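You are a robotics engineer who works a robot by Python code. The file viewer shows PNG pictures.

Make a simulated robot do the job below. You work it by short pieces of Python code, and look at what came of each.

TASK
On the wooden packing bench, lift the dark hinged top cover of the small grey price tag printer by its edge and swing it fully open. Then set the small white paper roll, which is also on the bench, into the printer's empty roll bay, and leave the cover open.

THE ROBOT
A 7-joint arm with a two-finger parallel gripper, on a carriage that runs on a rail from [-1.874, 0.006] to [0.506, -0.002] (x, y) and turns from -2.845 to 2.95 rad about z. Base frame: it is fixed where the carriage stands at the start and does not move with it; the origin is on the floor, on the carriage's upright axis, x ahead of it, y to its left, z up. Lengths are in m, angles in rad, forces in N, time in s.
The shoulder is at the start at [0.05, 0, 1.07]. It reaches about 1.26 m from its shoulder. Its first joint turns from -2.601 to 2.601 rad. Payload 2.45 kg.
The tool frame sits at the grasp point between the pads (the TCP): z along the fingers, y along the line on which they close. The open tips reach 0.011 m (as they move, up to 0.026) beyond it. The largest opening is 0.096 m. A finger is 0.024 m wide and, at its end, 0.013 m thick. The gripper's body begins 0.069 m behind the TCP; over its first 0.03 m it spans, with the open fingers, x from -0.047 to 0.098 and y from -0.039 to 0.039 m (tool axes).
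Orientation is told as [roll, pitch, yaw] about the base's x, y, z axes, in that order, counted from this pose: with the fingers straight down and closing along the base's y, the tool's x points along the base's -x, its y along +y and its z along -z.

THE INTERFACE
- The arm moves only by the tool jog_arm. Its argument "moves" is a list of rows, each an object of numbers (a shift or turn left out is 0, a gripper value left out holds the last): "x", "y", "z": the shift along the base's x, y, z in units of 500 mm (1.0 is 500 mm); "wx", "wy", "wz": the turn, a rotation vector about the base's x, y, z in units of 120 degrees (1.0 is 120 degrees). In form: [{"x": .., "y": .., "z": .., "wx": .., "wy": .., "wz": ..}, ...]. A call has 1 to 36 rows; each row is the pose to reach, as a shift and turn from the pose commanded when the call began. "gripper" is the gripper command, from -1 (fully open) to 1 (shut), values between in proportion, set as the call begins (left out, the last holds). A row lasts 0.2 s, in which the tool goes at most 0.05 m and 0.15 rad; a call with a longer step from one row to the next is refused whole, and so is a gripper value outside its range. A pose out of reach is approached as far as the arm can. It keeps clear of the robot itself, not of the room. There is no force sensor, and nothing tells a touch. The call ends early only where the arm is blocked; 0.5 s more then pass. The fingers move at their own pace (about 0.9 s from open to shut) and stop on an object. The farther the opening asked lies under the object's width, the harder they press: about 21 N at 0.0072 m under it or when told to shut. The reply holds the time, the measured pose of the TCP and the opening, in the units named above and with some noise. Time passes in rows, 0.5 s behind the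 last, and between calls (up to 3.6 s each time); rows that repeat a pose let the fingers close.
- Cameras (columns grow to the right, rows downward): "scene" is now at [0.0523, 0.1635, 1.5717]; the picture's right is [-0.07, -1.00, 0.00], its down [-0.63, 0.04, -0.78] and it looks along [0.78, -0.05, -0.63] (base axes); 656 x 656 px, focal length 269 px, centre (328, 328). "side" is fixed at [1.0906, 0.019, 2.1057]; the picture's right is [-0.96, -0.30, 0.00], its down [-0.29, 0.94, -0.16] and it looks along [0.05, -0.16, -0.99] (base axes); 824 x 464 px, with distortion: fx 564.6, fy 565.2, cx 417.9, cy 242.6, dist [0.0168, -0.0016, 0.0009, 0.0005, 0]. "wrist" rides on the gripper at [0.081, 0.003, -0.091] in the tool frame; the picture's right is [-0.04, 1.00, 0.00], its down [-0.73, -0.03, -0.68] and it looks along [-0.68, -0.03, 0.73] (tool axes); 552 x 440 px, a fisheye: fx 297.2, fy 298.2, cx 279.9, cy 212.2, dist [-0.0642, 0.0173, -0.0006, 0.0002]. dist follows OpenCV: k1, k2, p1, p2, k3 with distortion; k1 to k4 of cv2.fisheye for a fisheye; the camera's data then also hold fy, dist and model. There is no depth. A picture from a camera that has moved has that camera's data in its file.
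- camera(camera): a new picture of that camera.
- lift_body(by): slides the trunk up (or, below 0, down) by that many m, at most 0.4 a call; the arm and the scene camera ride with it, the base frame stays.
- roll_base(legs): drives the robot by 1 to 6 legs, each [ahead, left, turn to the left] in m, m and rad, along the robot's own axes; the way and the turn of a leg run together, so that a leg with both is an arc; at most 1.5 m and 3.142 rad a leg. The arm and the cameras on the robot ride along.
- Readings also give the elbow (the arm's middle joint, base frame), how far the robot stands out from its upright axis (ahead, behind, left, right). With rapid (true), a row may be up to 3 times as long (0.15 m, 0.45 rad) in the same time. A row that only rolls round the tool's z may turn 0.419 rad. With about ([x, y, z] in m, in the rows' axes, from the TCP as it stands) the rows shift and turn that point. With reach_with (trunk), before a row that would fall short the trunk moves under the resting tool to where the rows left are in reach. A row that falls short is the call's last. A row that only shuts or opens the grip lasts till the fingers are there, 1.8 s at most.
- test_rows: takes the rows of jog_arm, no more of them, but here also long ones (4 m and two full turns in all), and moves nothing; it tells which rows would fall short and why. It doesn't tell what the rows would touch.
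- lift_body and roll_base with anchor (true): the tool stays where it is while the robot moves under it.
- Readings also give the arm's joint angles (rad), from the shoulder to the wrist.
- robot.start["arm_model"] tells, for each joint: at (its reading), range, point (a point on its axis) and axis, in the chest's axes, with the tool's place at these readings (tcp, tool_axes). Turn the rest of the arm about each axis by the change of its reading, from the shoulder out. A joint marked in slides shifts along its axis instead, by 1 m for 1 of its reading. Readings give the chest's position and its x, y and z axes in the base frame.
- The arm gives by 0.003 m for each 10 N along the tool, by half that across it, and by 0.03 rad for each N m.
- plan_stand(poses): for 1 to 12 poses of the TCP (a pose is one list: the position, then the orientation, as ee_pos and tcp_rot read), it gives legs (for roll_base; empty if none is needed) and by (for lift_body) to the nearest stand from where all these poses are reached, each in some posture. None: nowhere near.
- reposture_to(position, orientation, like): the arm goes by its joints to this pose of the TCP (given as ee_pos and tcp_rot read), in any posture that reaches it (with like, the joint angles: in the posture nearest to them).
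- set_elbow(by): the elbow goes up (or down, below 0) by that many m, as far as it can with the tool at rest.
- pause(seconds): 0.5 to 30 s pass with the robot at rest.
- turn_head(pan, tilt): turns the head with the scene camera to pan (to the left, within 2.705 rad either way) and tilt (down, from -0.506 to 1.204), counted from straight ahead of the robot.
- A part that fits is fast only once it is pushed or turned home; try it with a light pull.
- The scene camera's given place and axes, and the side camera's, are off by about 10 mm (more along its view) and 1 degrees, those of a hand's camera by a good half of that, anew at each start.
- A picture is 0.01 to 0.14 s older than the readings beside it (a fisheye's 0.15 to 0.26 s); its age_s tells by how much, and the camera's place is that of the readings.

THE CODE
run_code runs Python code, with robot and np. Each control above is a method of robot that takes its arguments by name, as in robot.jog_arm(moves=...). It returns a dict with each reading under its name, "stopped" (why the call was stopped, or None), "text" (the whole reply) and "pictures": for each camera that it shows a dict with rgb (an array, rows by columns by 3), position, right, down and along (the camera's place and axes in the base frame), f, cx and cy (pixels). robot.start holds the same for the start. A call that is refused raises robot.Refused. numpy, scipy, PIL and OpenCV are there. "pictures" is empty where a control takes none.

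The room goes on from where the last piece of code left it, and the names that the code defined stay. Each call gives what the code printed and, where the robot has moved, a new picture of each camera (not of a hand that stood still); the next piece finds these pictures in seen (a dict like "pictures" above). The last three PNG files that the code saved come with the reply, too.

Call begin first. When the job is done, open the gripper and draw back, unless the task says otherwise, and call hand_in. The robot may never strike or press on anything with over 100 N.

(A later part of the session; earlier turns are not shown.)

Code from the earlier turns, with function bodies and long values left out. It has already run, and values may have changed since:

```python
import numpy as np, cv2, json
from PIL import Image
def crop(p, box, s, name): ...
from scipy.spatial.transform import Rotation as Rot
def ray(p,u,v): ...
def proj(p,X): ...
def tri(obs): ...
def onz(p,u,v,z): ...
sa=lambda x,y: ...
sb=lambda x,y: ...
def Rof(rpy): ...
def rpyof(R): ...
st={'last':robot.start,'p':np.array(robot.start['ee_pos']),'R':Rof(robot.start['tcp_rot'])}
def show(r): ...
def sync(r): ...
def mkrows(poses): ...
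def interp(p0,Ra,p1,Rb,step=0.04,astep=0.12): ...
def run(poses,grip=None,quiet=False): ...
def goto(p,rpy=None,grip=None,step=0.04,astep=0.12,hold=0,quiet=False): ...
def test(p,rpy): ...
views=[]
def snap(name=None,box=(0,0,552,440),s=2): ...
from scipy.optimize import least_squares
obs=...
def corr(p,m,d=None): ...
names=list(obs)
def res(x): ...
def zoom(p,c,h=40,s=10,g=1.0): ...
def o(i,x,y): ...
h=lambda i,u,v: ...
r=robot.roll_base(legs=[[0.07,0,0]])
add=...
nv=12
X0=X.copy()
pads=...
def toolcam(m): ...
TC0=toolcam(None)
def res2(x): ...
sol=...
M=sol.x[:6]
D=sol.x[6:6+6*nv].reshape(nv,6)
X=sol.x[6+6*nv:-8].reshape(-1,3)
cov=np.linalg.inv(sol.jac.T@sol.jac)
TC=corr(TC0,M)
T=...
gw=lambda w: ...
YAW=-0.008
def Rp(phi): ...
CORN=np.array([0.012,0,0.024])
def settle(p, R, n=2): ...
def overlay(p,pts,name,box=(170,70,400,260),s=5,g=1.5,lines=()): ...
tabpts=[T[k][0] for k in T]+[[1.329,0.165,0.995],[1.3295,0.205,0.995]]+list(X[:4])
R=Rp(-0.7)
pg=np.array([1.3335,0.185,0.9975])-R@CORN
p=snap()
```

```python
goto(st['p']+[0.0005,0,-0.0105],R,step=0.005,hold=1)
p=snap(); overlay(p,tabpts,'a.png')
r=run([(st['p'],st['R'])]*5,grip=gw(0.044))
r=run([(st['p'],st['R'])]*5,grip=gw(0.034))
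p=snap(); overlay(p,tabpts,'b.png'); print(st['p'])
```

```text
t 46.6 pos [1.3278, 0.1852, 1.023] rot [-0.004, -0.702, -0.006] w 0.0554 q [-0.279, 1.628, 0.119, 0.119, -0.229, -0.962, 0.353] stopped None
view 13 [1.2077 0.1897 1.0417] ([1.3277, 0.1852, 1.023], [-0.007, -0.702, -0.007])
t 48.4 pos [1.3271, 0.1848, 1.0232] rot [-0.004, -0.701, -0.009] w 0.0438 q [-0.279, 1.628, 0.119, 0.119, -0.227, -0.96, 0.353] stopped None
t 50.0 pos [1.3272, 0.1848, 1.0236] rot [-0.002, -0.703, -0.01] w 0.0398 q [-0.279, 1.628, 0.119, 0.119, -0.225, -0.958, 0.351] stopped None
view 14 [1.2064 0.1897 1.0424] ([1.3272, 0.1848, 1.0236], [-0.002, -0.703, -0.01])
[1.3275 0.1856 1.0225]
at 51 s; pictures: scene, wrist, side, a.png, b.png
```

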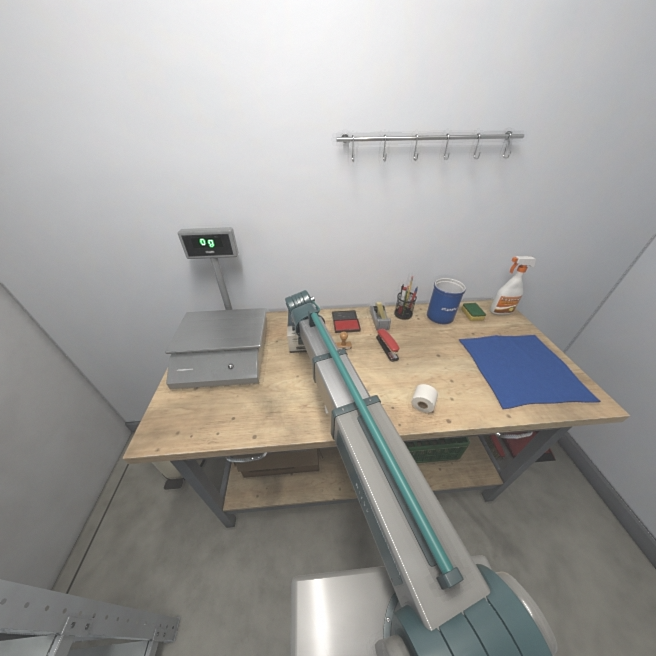

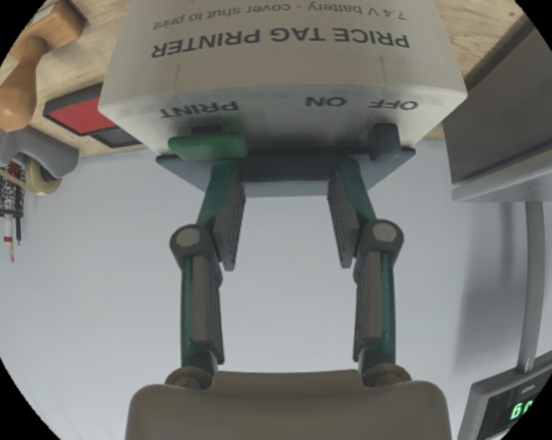

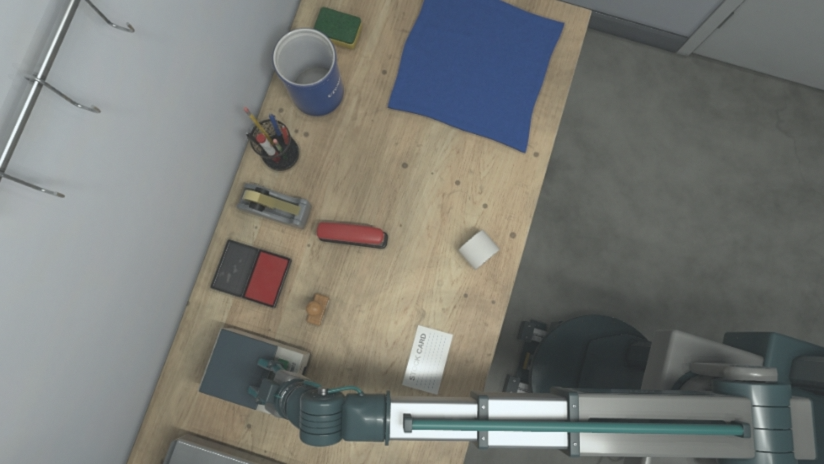

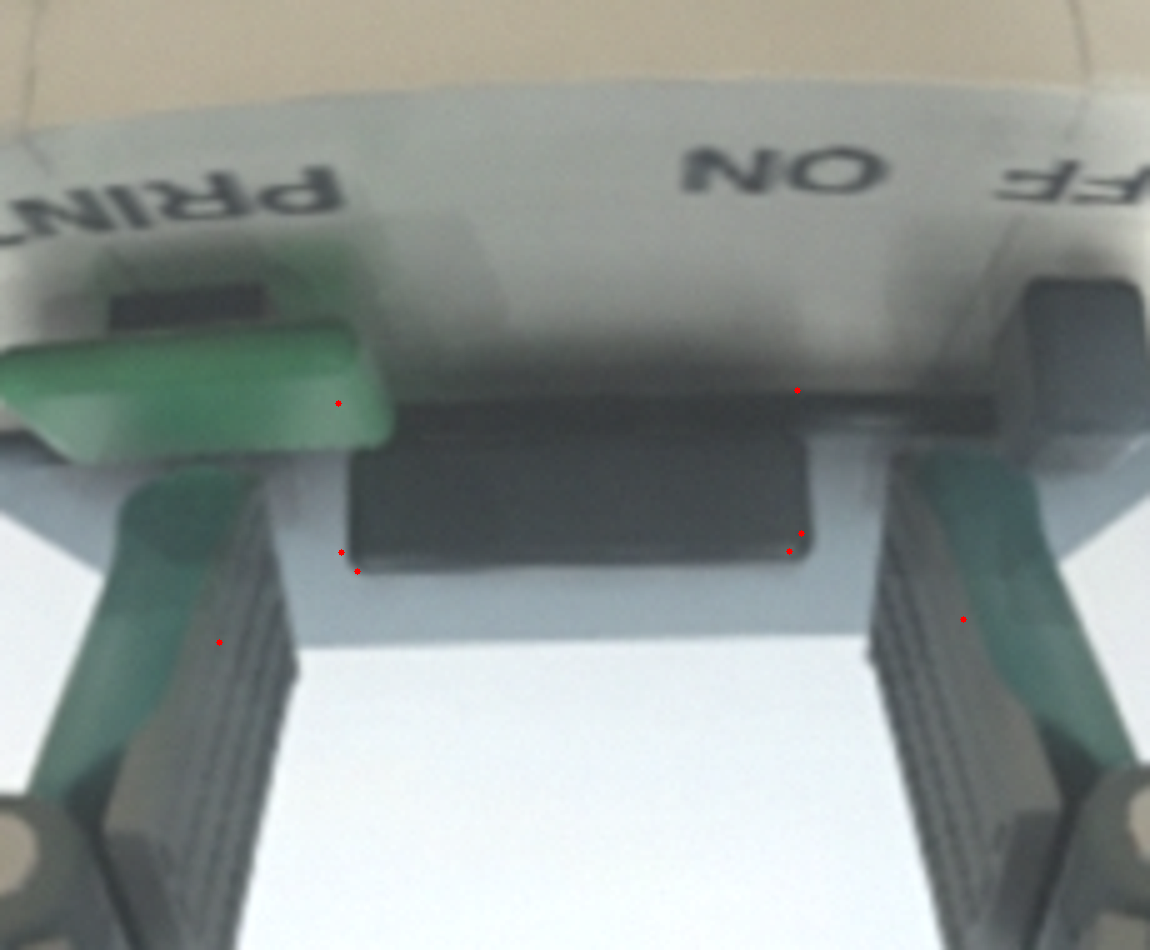

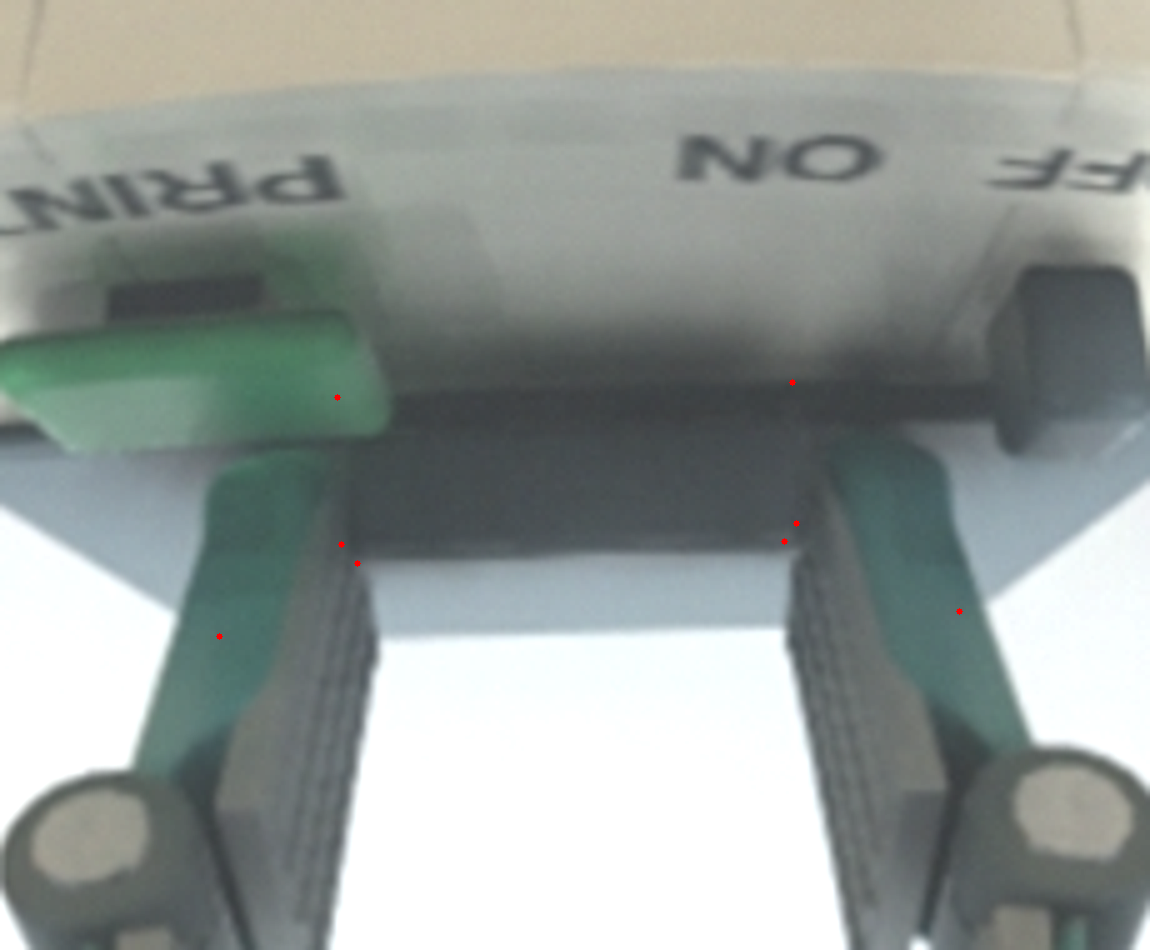

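```python
H=np.array([1.4445,0.1845,0.994]); AX=Rof([0,0,YAW])[:,1]
P0=np.array([1.333,0.1853,1.003])
p_g=np.array([1.3273,0.1853,1.0232]); R_g=Rp(-0.7)
PT=R_g.T@(P0-p_g); print(PT)
def cov_pose(th,phi):
    P=H+Rot.from_rotvec(AX*th).apply(P0-H); R=Rp(phi)
    return P-R@PT,R
def cov_pts(th,H_=None):
    H_=H if H_ is None else H_
    return H_+Rot.from_rotvec(AX*th).apply(np.array(list(X[:4]))-H_)
ths=np.radians(np.arange(2,20.1,2))
r=run([cov_pose(t,-0.7+t) for t in ths])
p=snap(); overlay(p,list(cov_pts(ths[-1]))+list(X[4:6]),'a.png',box=(70,0,500,330),s=3)
```

```text
[0.0087 0.     0.0191]
t 53.1 pos [1.3446, 0.1864, 1.0628] rot [0.0, -0.35, -0.009] w 0.0398 q [-0.248, 1.721, 0.162, 0.162, -0.087, -1.384, 0.255] stopped None
view 15 [1.2372 0.1892 1.1219] ([1.3446, 0.1864, 1.0629], [0.0, -0.35, -0.009])
at 54 s; pictures: scene, wrist, side, a.png
```

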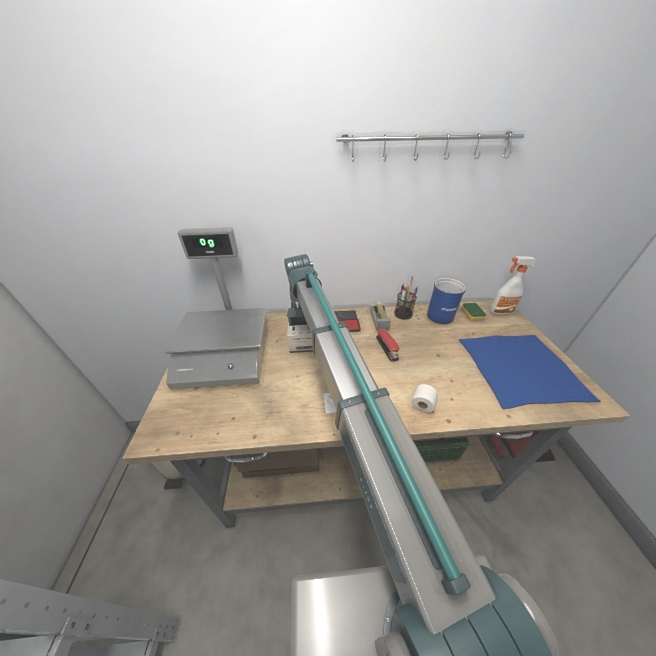

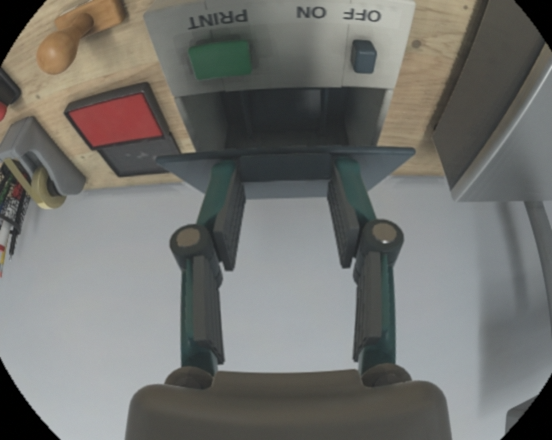

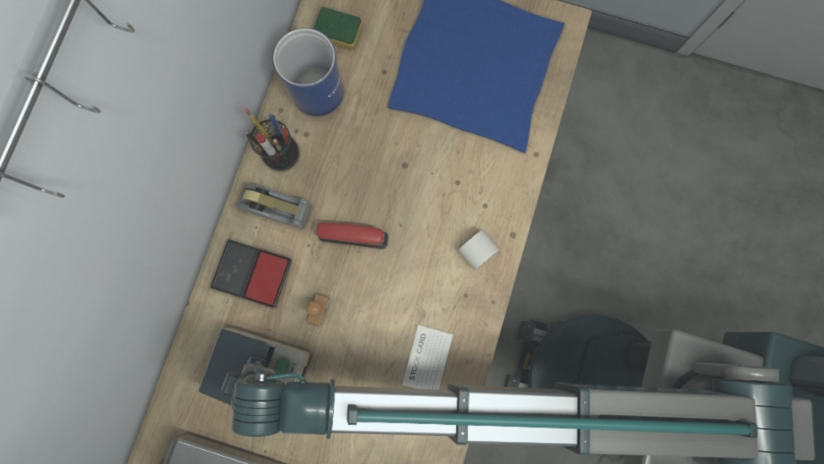

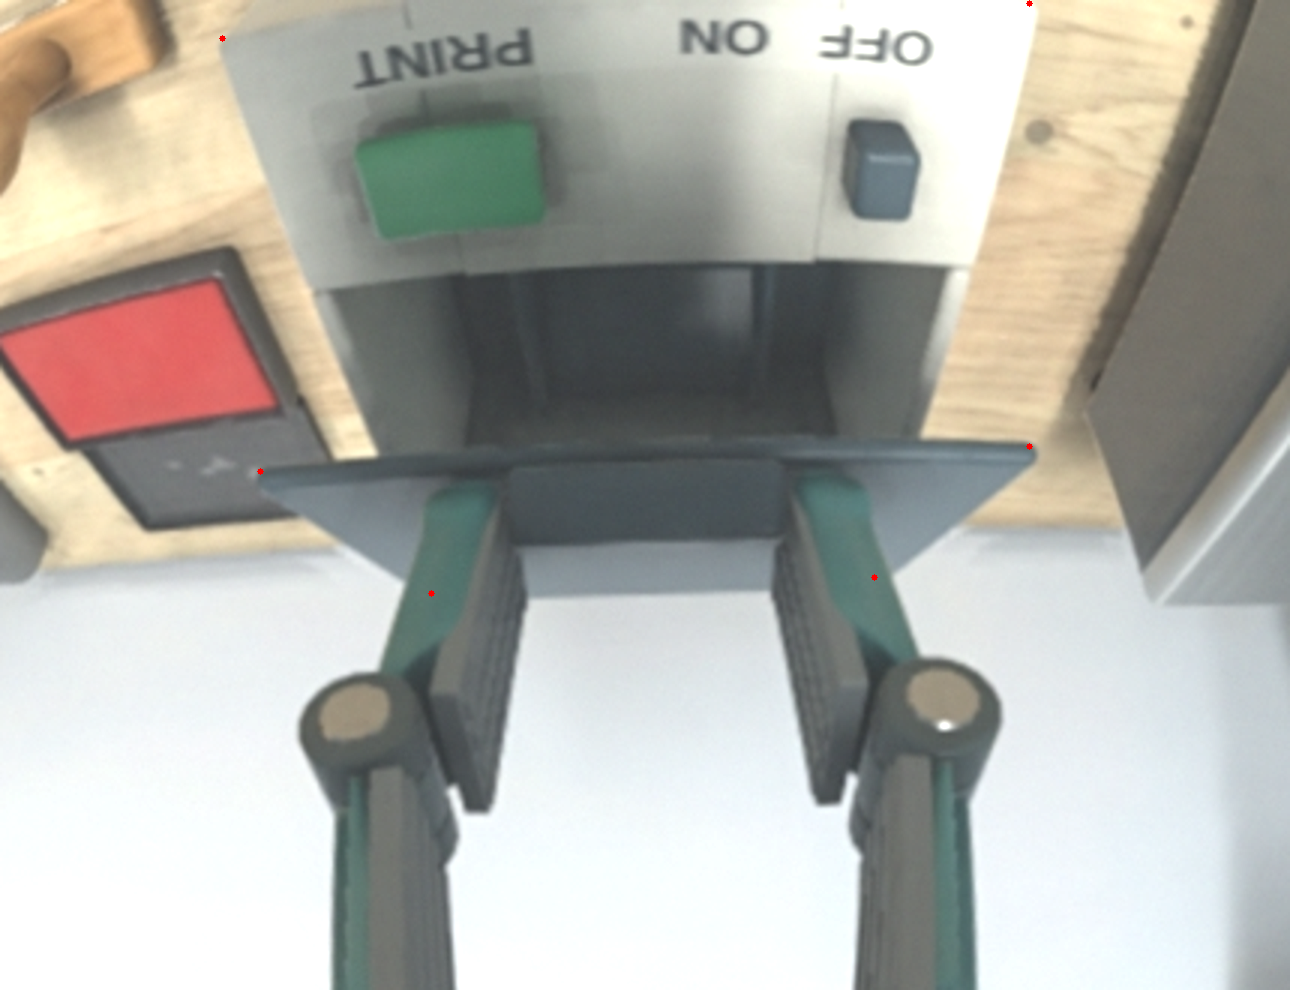

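```python
phi=lambda t:min(-0.7+t,0.08)
ths=np.radians(np.arange(22.5,45.1,2.5))
r=run([cov_pose(t,phi(t)) for t in ths])
p=snap(); overlay(p,list(cov_pts(ths[-1]))+list(X[4:6]),'a.png',box=(70,0,500,330),s=3)
if r['gripper_width']>0.038:
    ths=np.radians(np.arange(47,65.1,2))
    r=run([cov_pose(t,phi(t)) for t in ths])
    p=snap(); overlay(p,list(cov_pts(ths[-1]))+list(X[4:6]),'b.png',box=(70,0,500,330),s=3)
```

```text
t 56.0 pos [1.3819, 0.1856, 1.1005] rot [-0.001, 0.084, -0.007] w 0.0398 q [-0.213, 1.754, 0.229, 0.229, 0.017, -1.836, 0.22] stopped None
view 16 [1.309  0.1885 1.1976] ([1.382, 0.1856, 1.1006], [-0.001, 0.084, -0.007])
t 58.8 pos [1.4152, 0.1834, 1.121] rot [-0.001, 0.086, -0.005] w 0.0398 q [-0.204, 1.768, 0.246, 0.246, 0.017, -1.854, 0.211] stopped None
view 17 [1.3415 0.1878 1.2187] ([1.4153, 0.1834, 1.121], [-0.001, 0.085, -0.005])
at 59 s; pictures: scene, wrist, side, a.png, b.png
```

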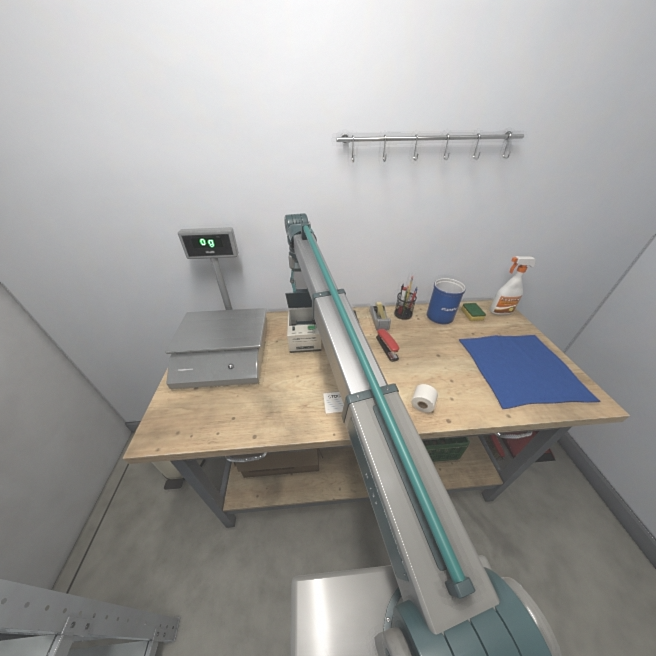

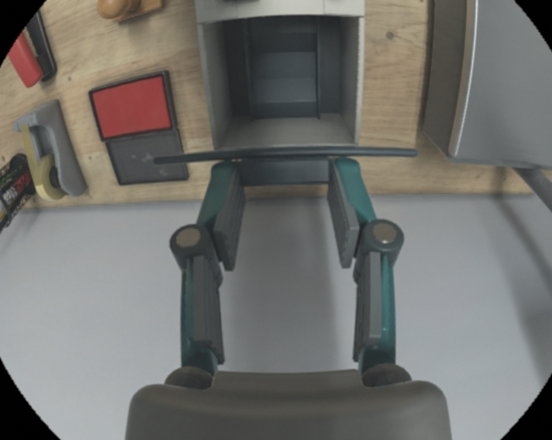

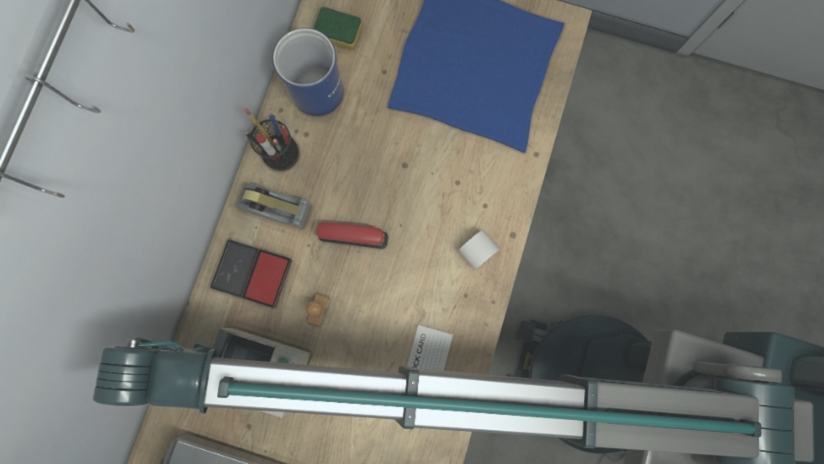

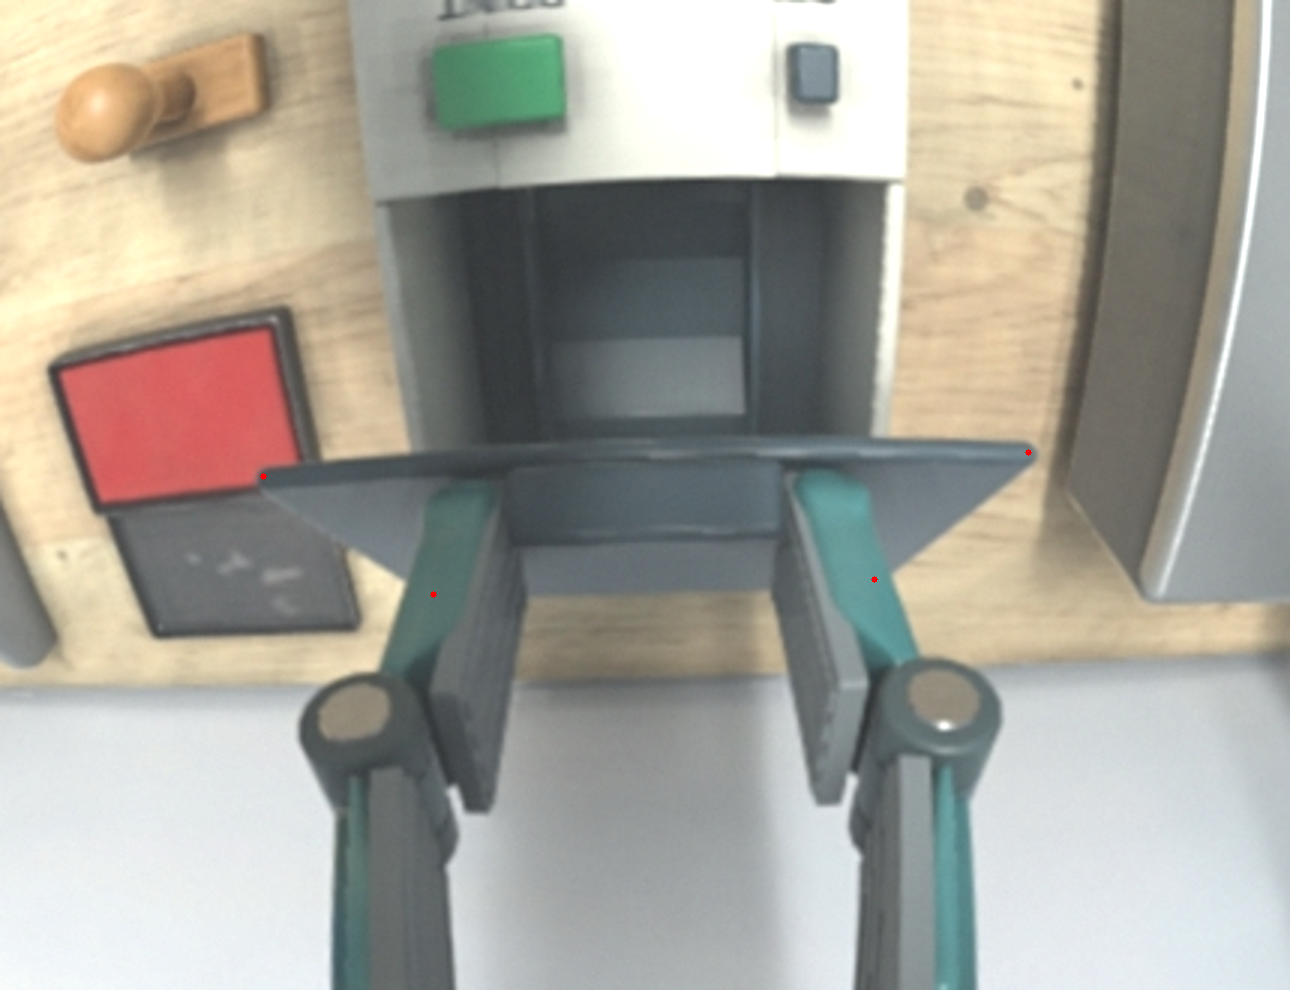

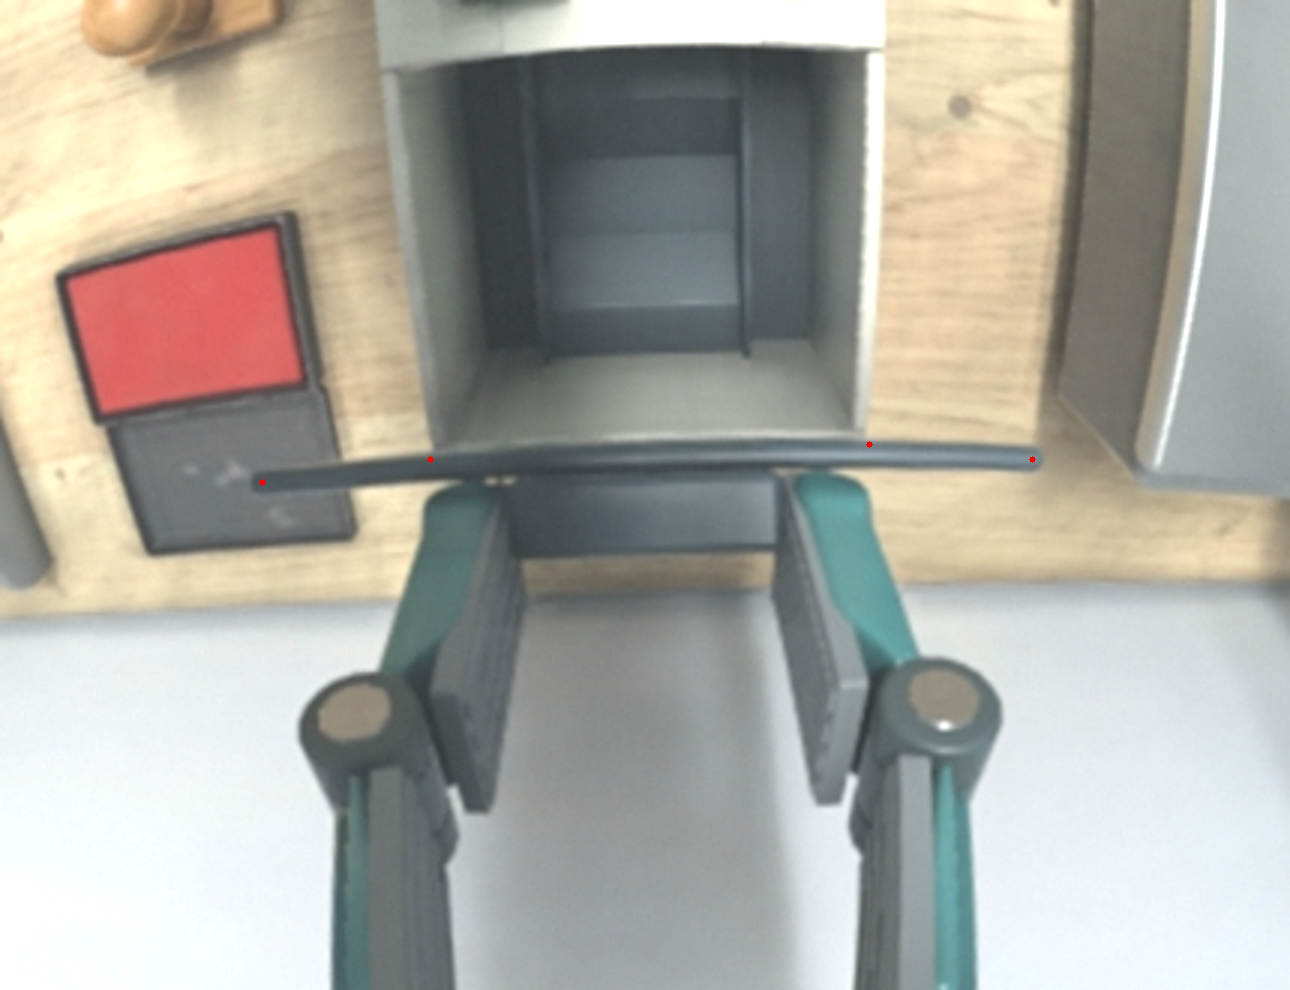

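```python
ths=np.radians(np.arange(67,81.1,2))
r=run([cov_pose(t,phi(t)) for t in ths])
p=snap(); overlay(p,list(cov_pts(ths[-1]))+list(X[4:6]),'a.png',box=(70,0,500,330),s=3)
if r['gripper_width']>0.038:
    ths=np.radians(np.arange(83,95.1,2))
    r=run([cov_pose(t,phi(t)) for t in ths])
    p=snap(); overlay(p,list(cov_pts(ths[-1]))+list(X[4:6]),'b.png',box=(70,0,500,330),s=3)
print(st['p'])
```

```text
t 61.3 pos [1.4454, 0.1853, 1.1291] rot [-0.001, 0.085, -0.008] w 0.0398 q [-0.199, 1.77, 0.262, 0.262, 0.017, -1.854, 0.206] stopped None
view 18 [1.3712 0.1873 1.2271] ([1.4454, 0.1853, 1.1291], [0.001, 0.083, -0.007])
t 63.6 pos [1.4742, 0.1852, 1.1287] rot [0.001, 0.083, -0.007] w 0.0398 q [-0.192, 1.765, 0.274, 0.274, 0.017, -1.847, 0.199] stopped None
view 19 [1.3999 0.1885 1.2251] ([1.4742, 0.1852, 1.1286], [0.001, 0.081, -0.007])
[1.4733 0.1841 1.1227]
at 64 s; pictures: scene, wrist, side, a.png, b.png
```

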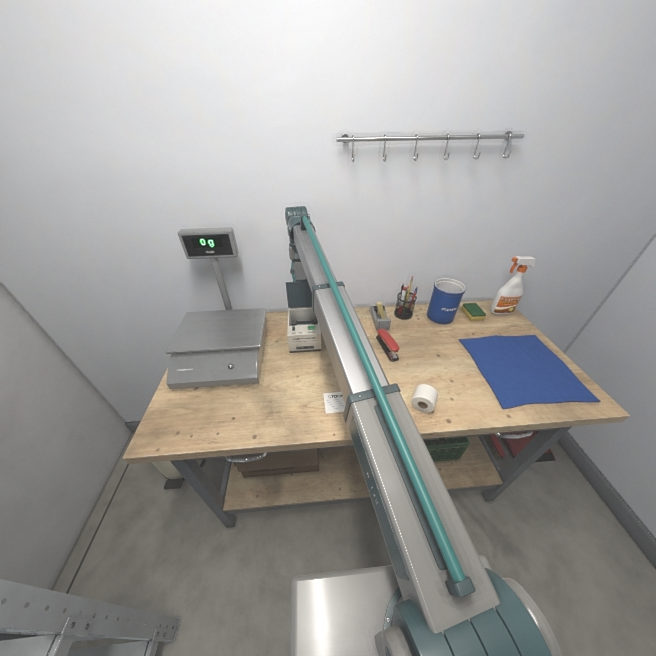

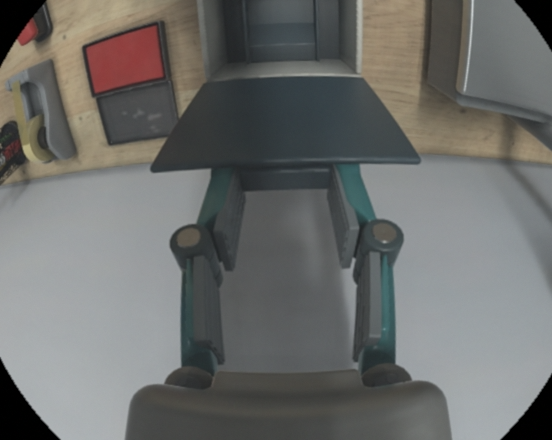

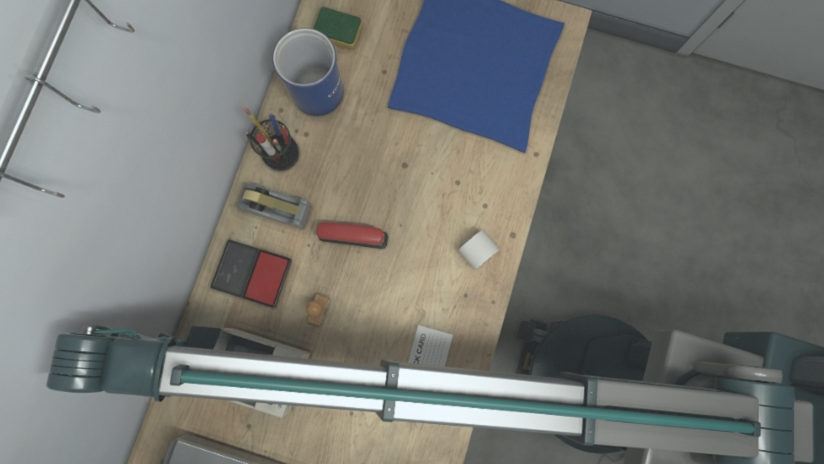

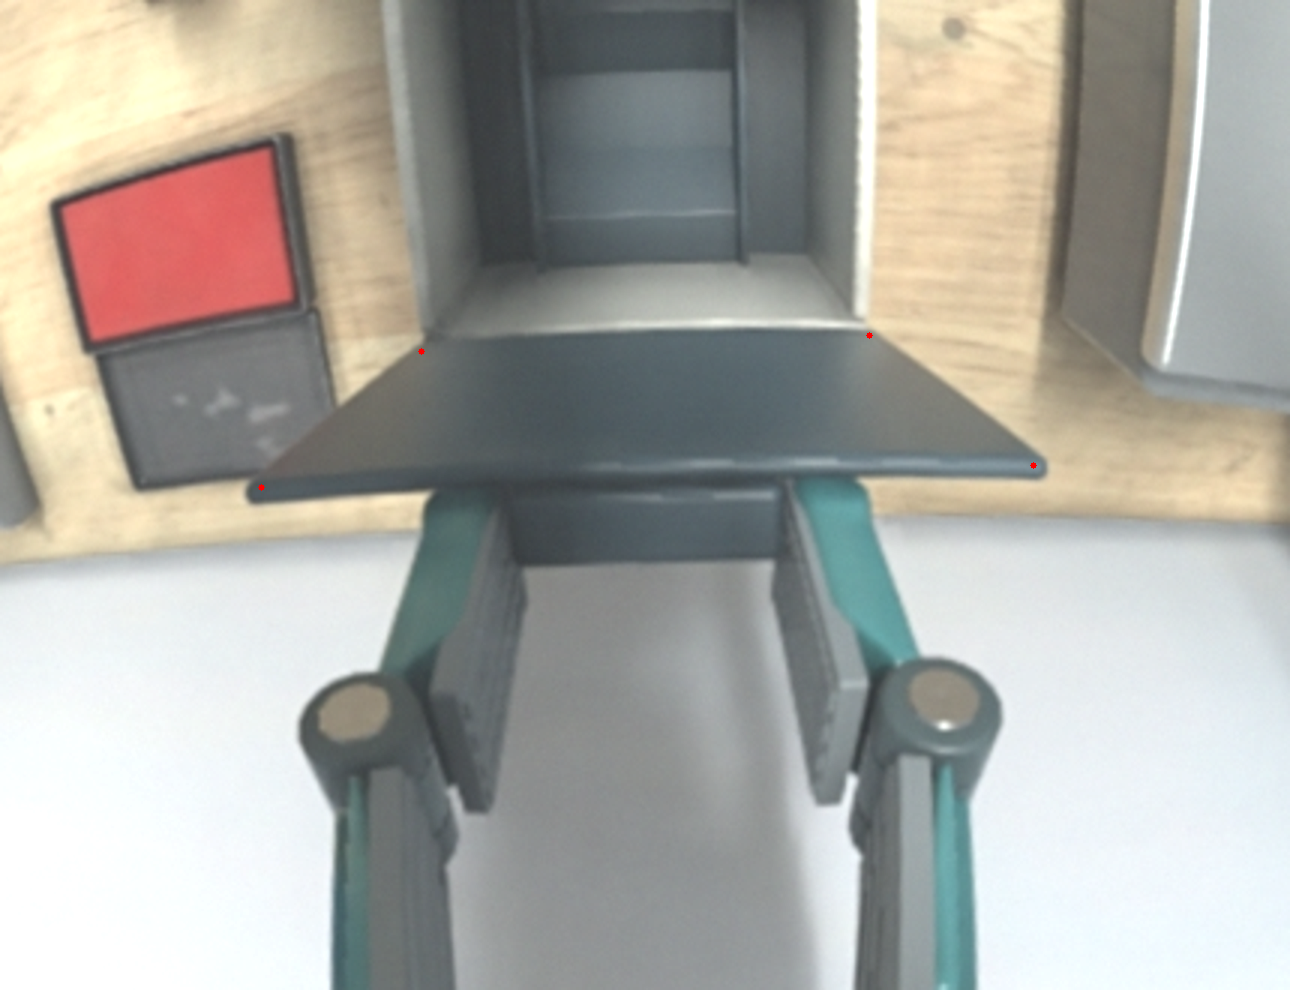

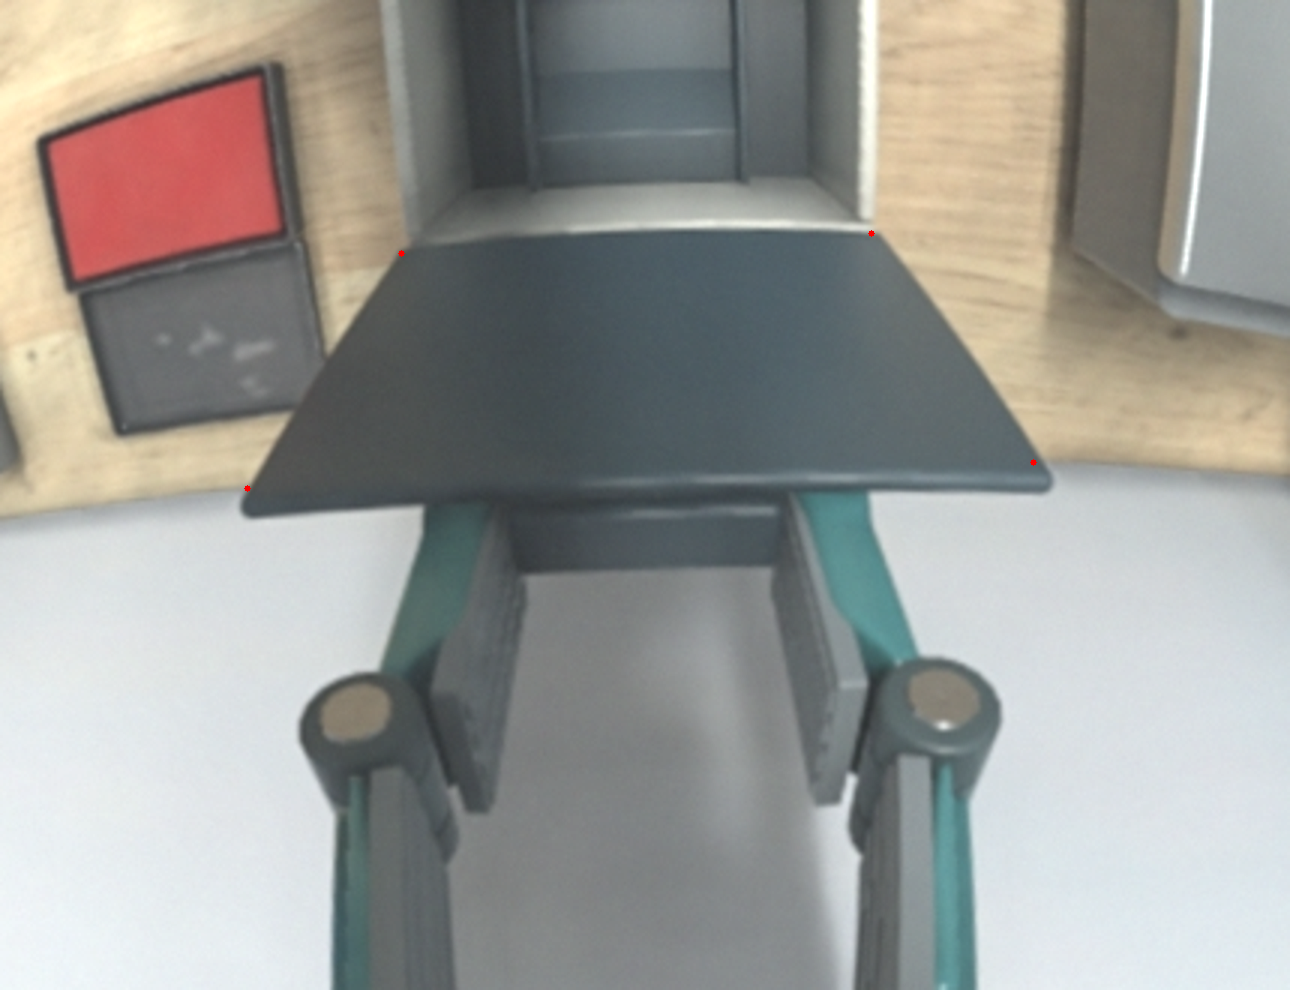

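```python
for t in [20,45,65,81,95]: print(t,cov_pose(np.radians(t),phi(np.radians(t)))[0])
goto(st['p']+[0,0,0.005],step=0.003,hold=2); print(st['p'])
p=snap(); overlay(p,list(cov_pts(np.radians(95)))+list(X[4:6]),'a.png',box=(70,0,500,330),s=3)
dz=np.array([0,0,0.0055])
r=run([(cov_pose(t,0.08)[0]+dz,Rp(0.08)) for t in np.radians([96,97,98,99,100,100])]); print(st['p'])
p=snap(); overlay(p,list(cov_pts(np.radians(100)))+list(X[4:6]),'b.png',box=(70,0,500,330),s=3)
```

```text
20 [1.3444 0.1852 1.0615]
45 [1.3822 0.1849 1.0976]
65 [1.4157 0.1846 1.1172]
81 [1.4461 0.1843 1.1239]
95 [1.4733 0.1841 1.1227]
t 65.0 pos [1.4743, 0.1853, 1.1286] rot [0.001, 0.081, -0.007] w 0.0398 q [-0.192, 1.765, 0.274, 0.274, 0.016, -1.845, 0.199] stopped None
[1.4733 0.1841 1.1277]
view 20 [1.3999 0.1885 1.2251] ([1.4742, 0.1853, 1.1287], [0.001, 0.081, -0.007])
t 66.9 pos [1.4839, 0.1851, 1.1249] rot [-0.002, 0.085, -0.007] w 0.0398 q [-0.192, 1.761, 0.279, 0.279, 0.014, -1.847, 0.197] stopped None
[1.4829 0.1841 1.1261]
view 21 [1.4104 0.1878 1.2231] ([1.4841, 0.1851, 1.1248], [-0.001, 0.085, -0.006])
at 67 s; pictures: scene, wrist, side, a.png, b.png
```

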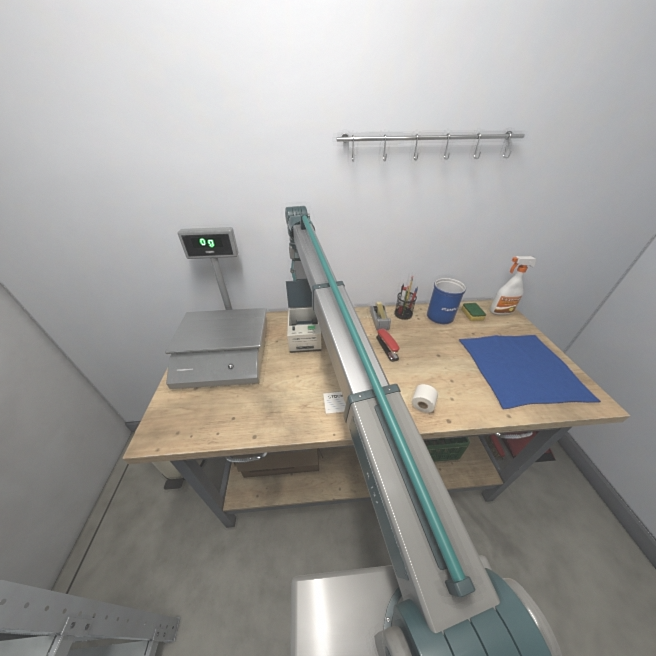

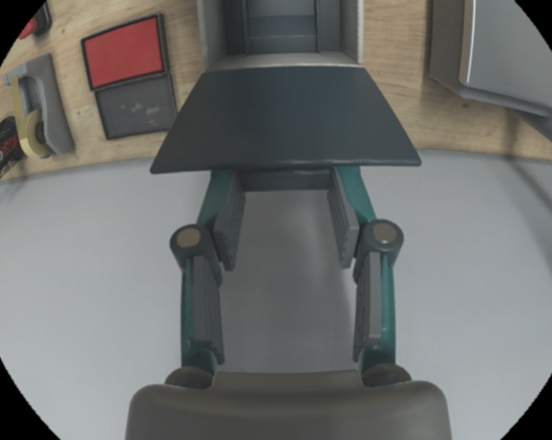

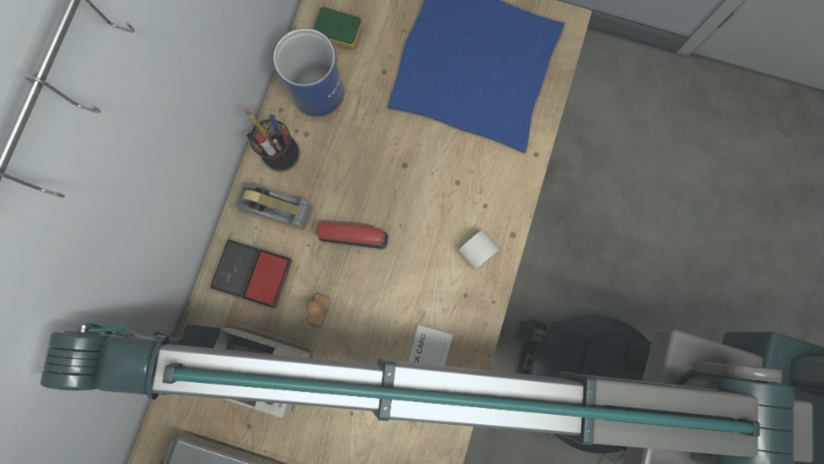

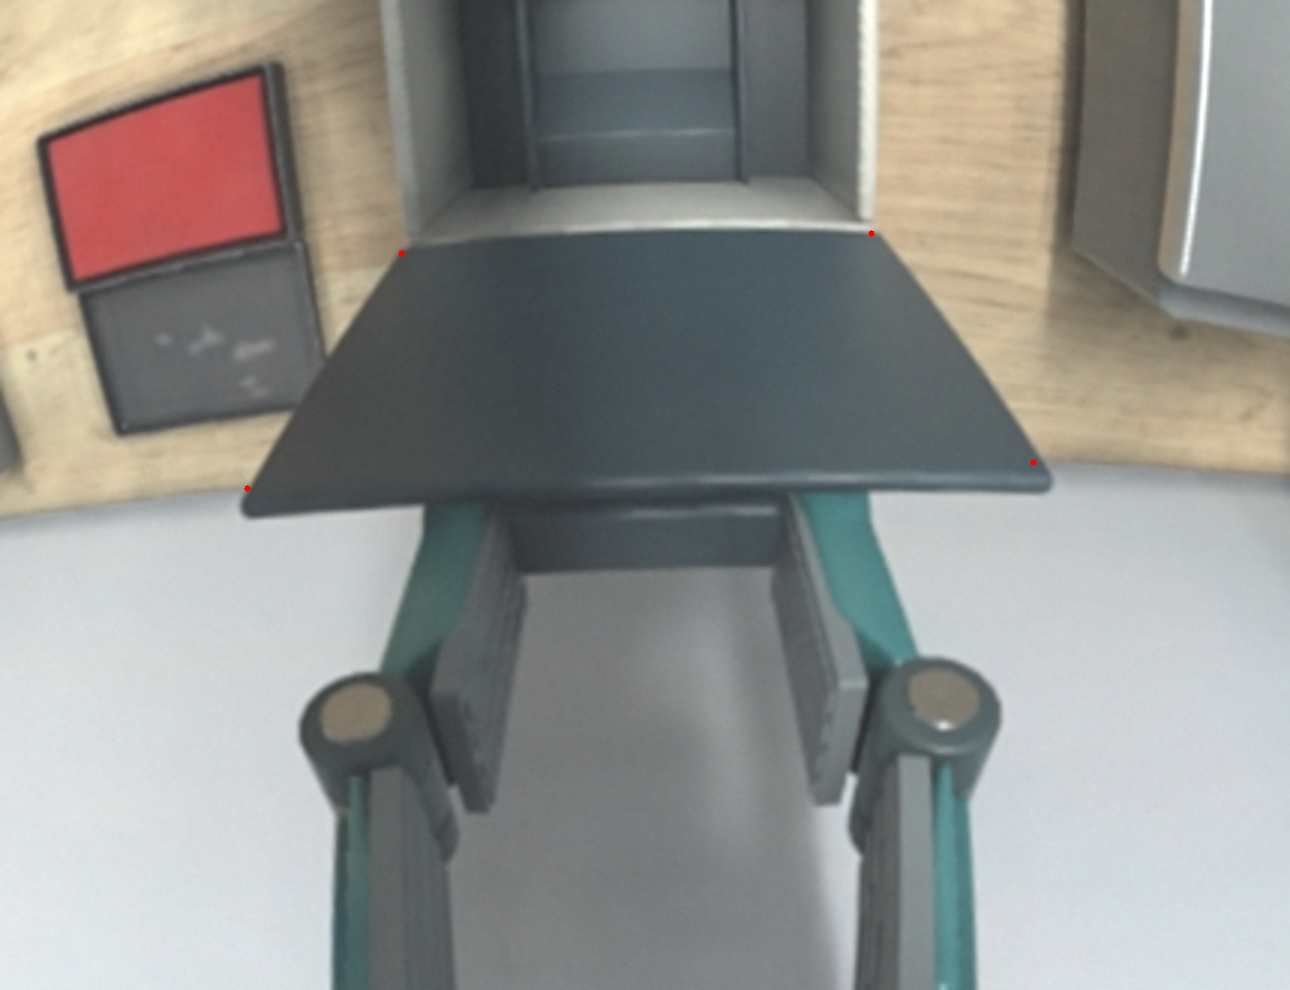

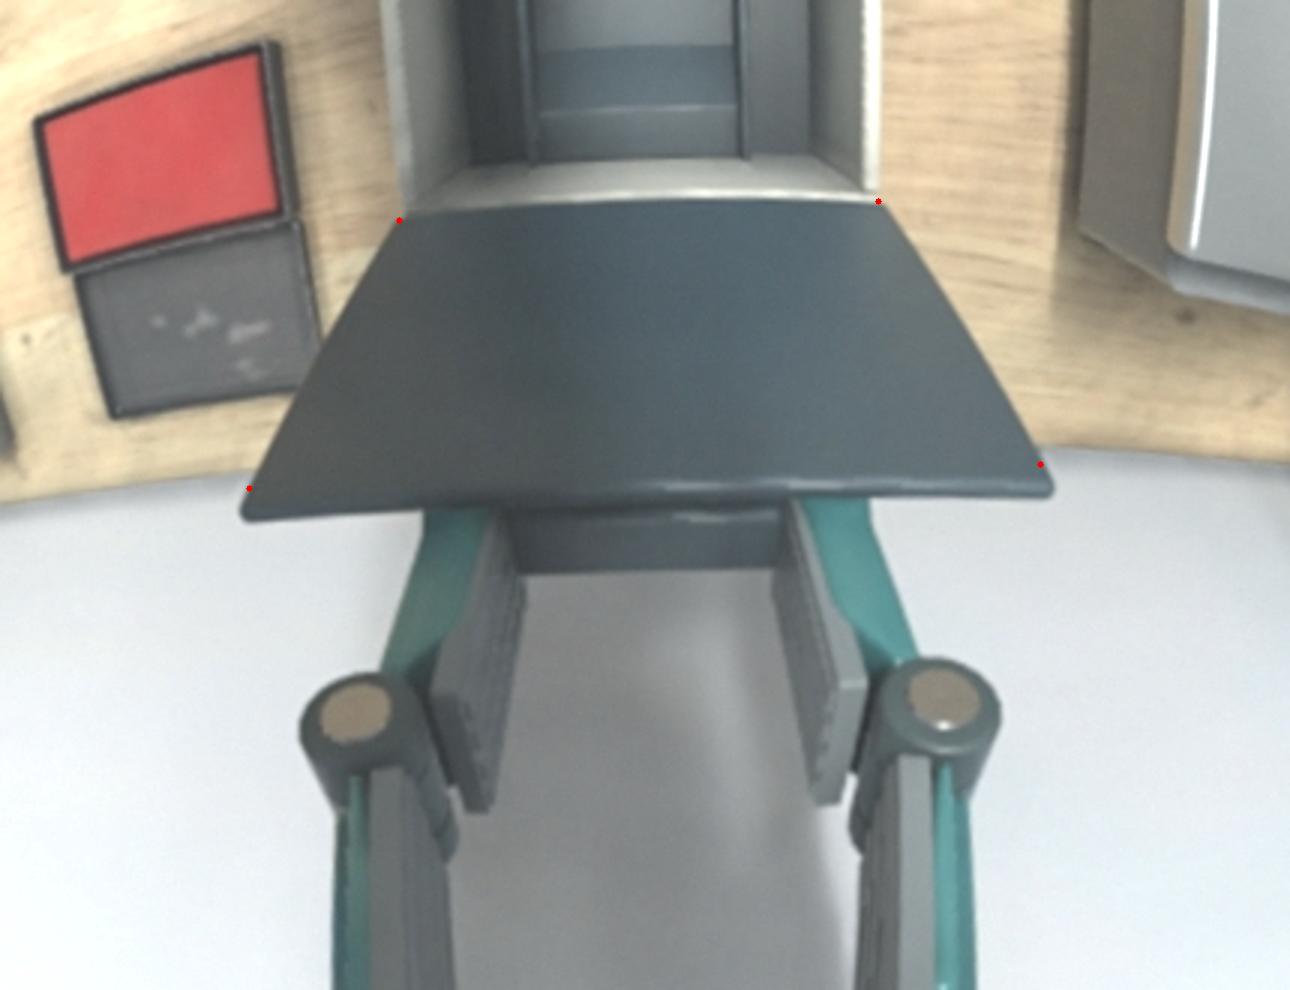

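```python
r=run([(st['p'],st['R'])]*4,grip=gw(0.052))
p=snap(); overlay(p,list(cov_pts(np.radians(100))),'a.png',box=(70,0,500,330),s=3)
goto(st['p']+[0.003,0,0.012],step=0.003)
goto(st['p']+[0.0,0,0.02],Rp(0.0),step=0.005,astep=0.02)
p=snap(); overlay(p,list(cov_pts(np.radians(100))),'b.png',box=(70,0,500,330),s=3)
goto([1.40,0.185,1.17],Rp(0.0),step=0.02)
p=snap(); overlay(p,list(cov_pts(np.radians(100)))+list(X[4:6]),'c.png',box=(70,0,500,330),s=3)
```

```text
t 68.8 pos [1.4836, 0.1849, 1.1274] rot [-0.001, 0.085, -0.006] w 0.0516 q [-0.19, 1.763, 0.279, 0.279, 0.014, -1.845, 0.197] stopped None
view 22 [1.4103 0.1882 1.2256] ([1.4835, 0.1849, 1.1274], [-0.001, 0.085, -0.006])
t 70.7 pos [1.4874, 0.186, 1.1397] rot [-0.001, 0.085, -0.006] w 0.0516 q [-0.19, 1.773, 0.283, 0.283, 0.014, -1.857, 0.197] stopped None
t 72.1 pos [1.4865, 0.1834, 1.1588] rot [-0.005, -0.002, -0.008] w 0.0516 q [-0.195, 1.798, 0.276, 0.276, -0.005, -1.798, 0.197] stopped None
view 23 [1.4043 0.1881 1.2503] ([1.4866, 0.1832, 1.1588], [-0.005, -0.002, -0.008])
t 74.0 pos [1.4005, 0.185, 1.1702] rot [-0.005, -0.003, -0.008] w 0.0516 q [-0.213, 1.829, 0.236, 0.236, -0.007, -1.827, 0.215] stopped None
view 24 [1.321  0.1883 1.2621] ([1.4008, 0.1854, 1.1703], [-0.005, -0.002, -0.008])
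at 74 s; pictures: scene, wrist, side, a.png, b.png, c.png
```

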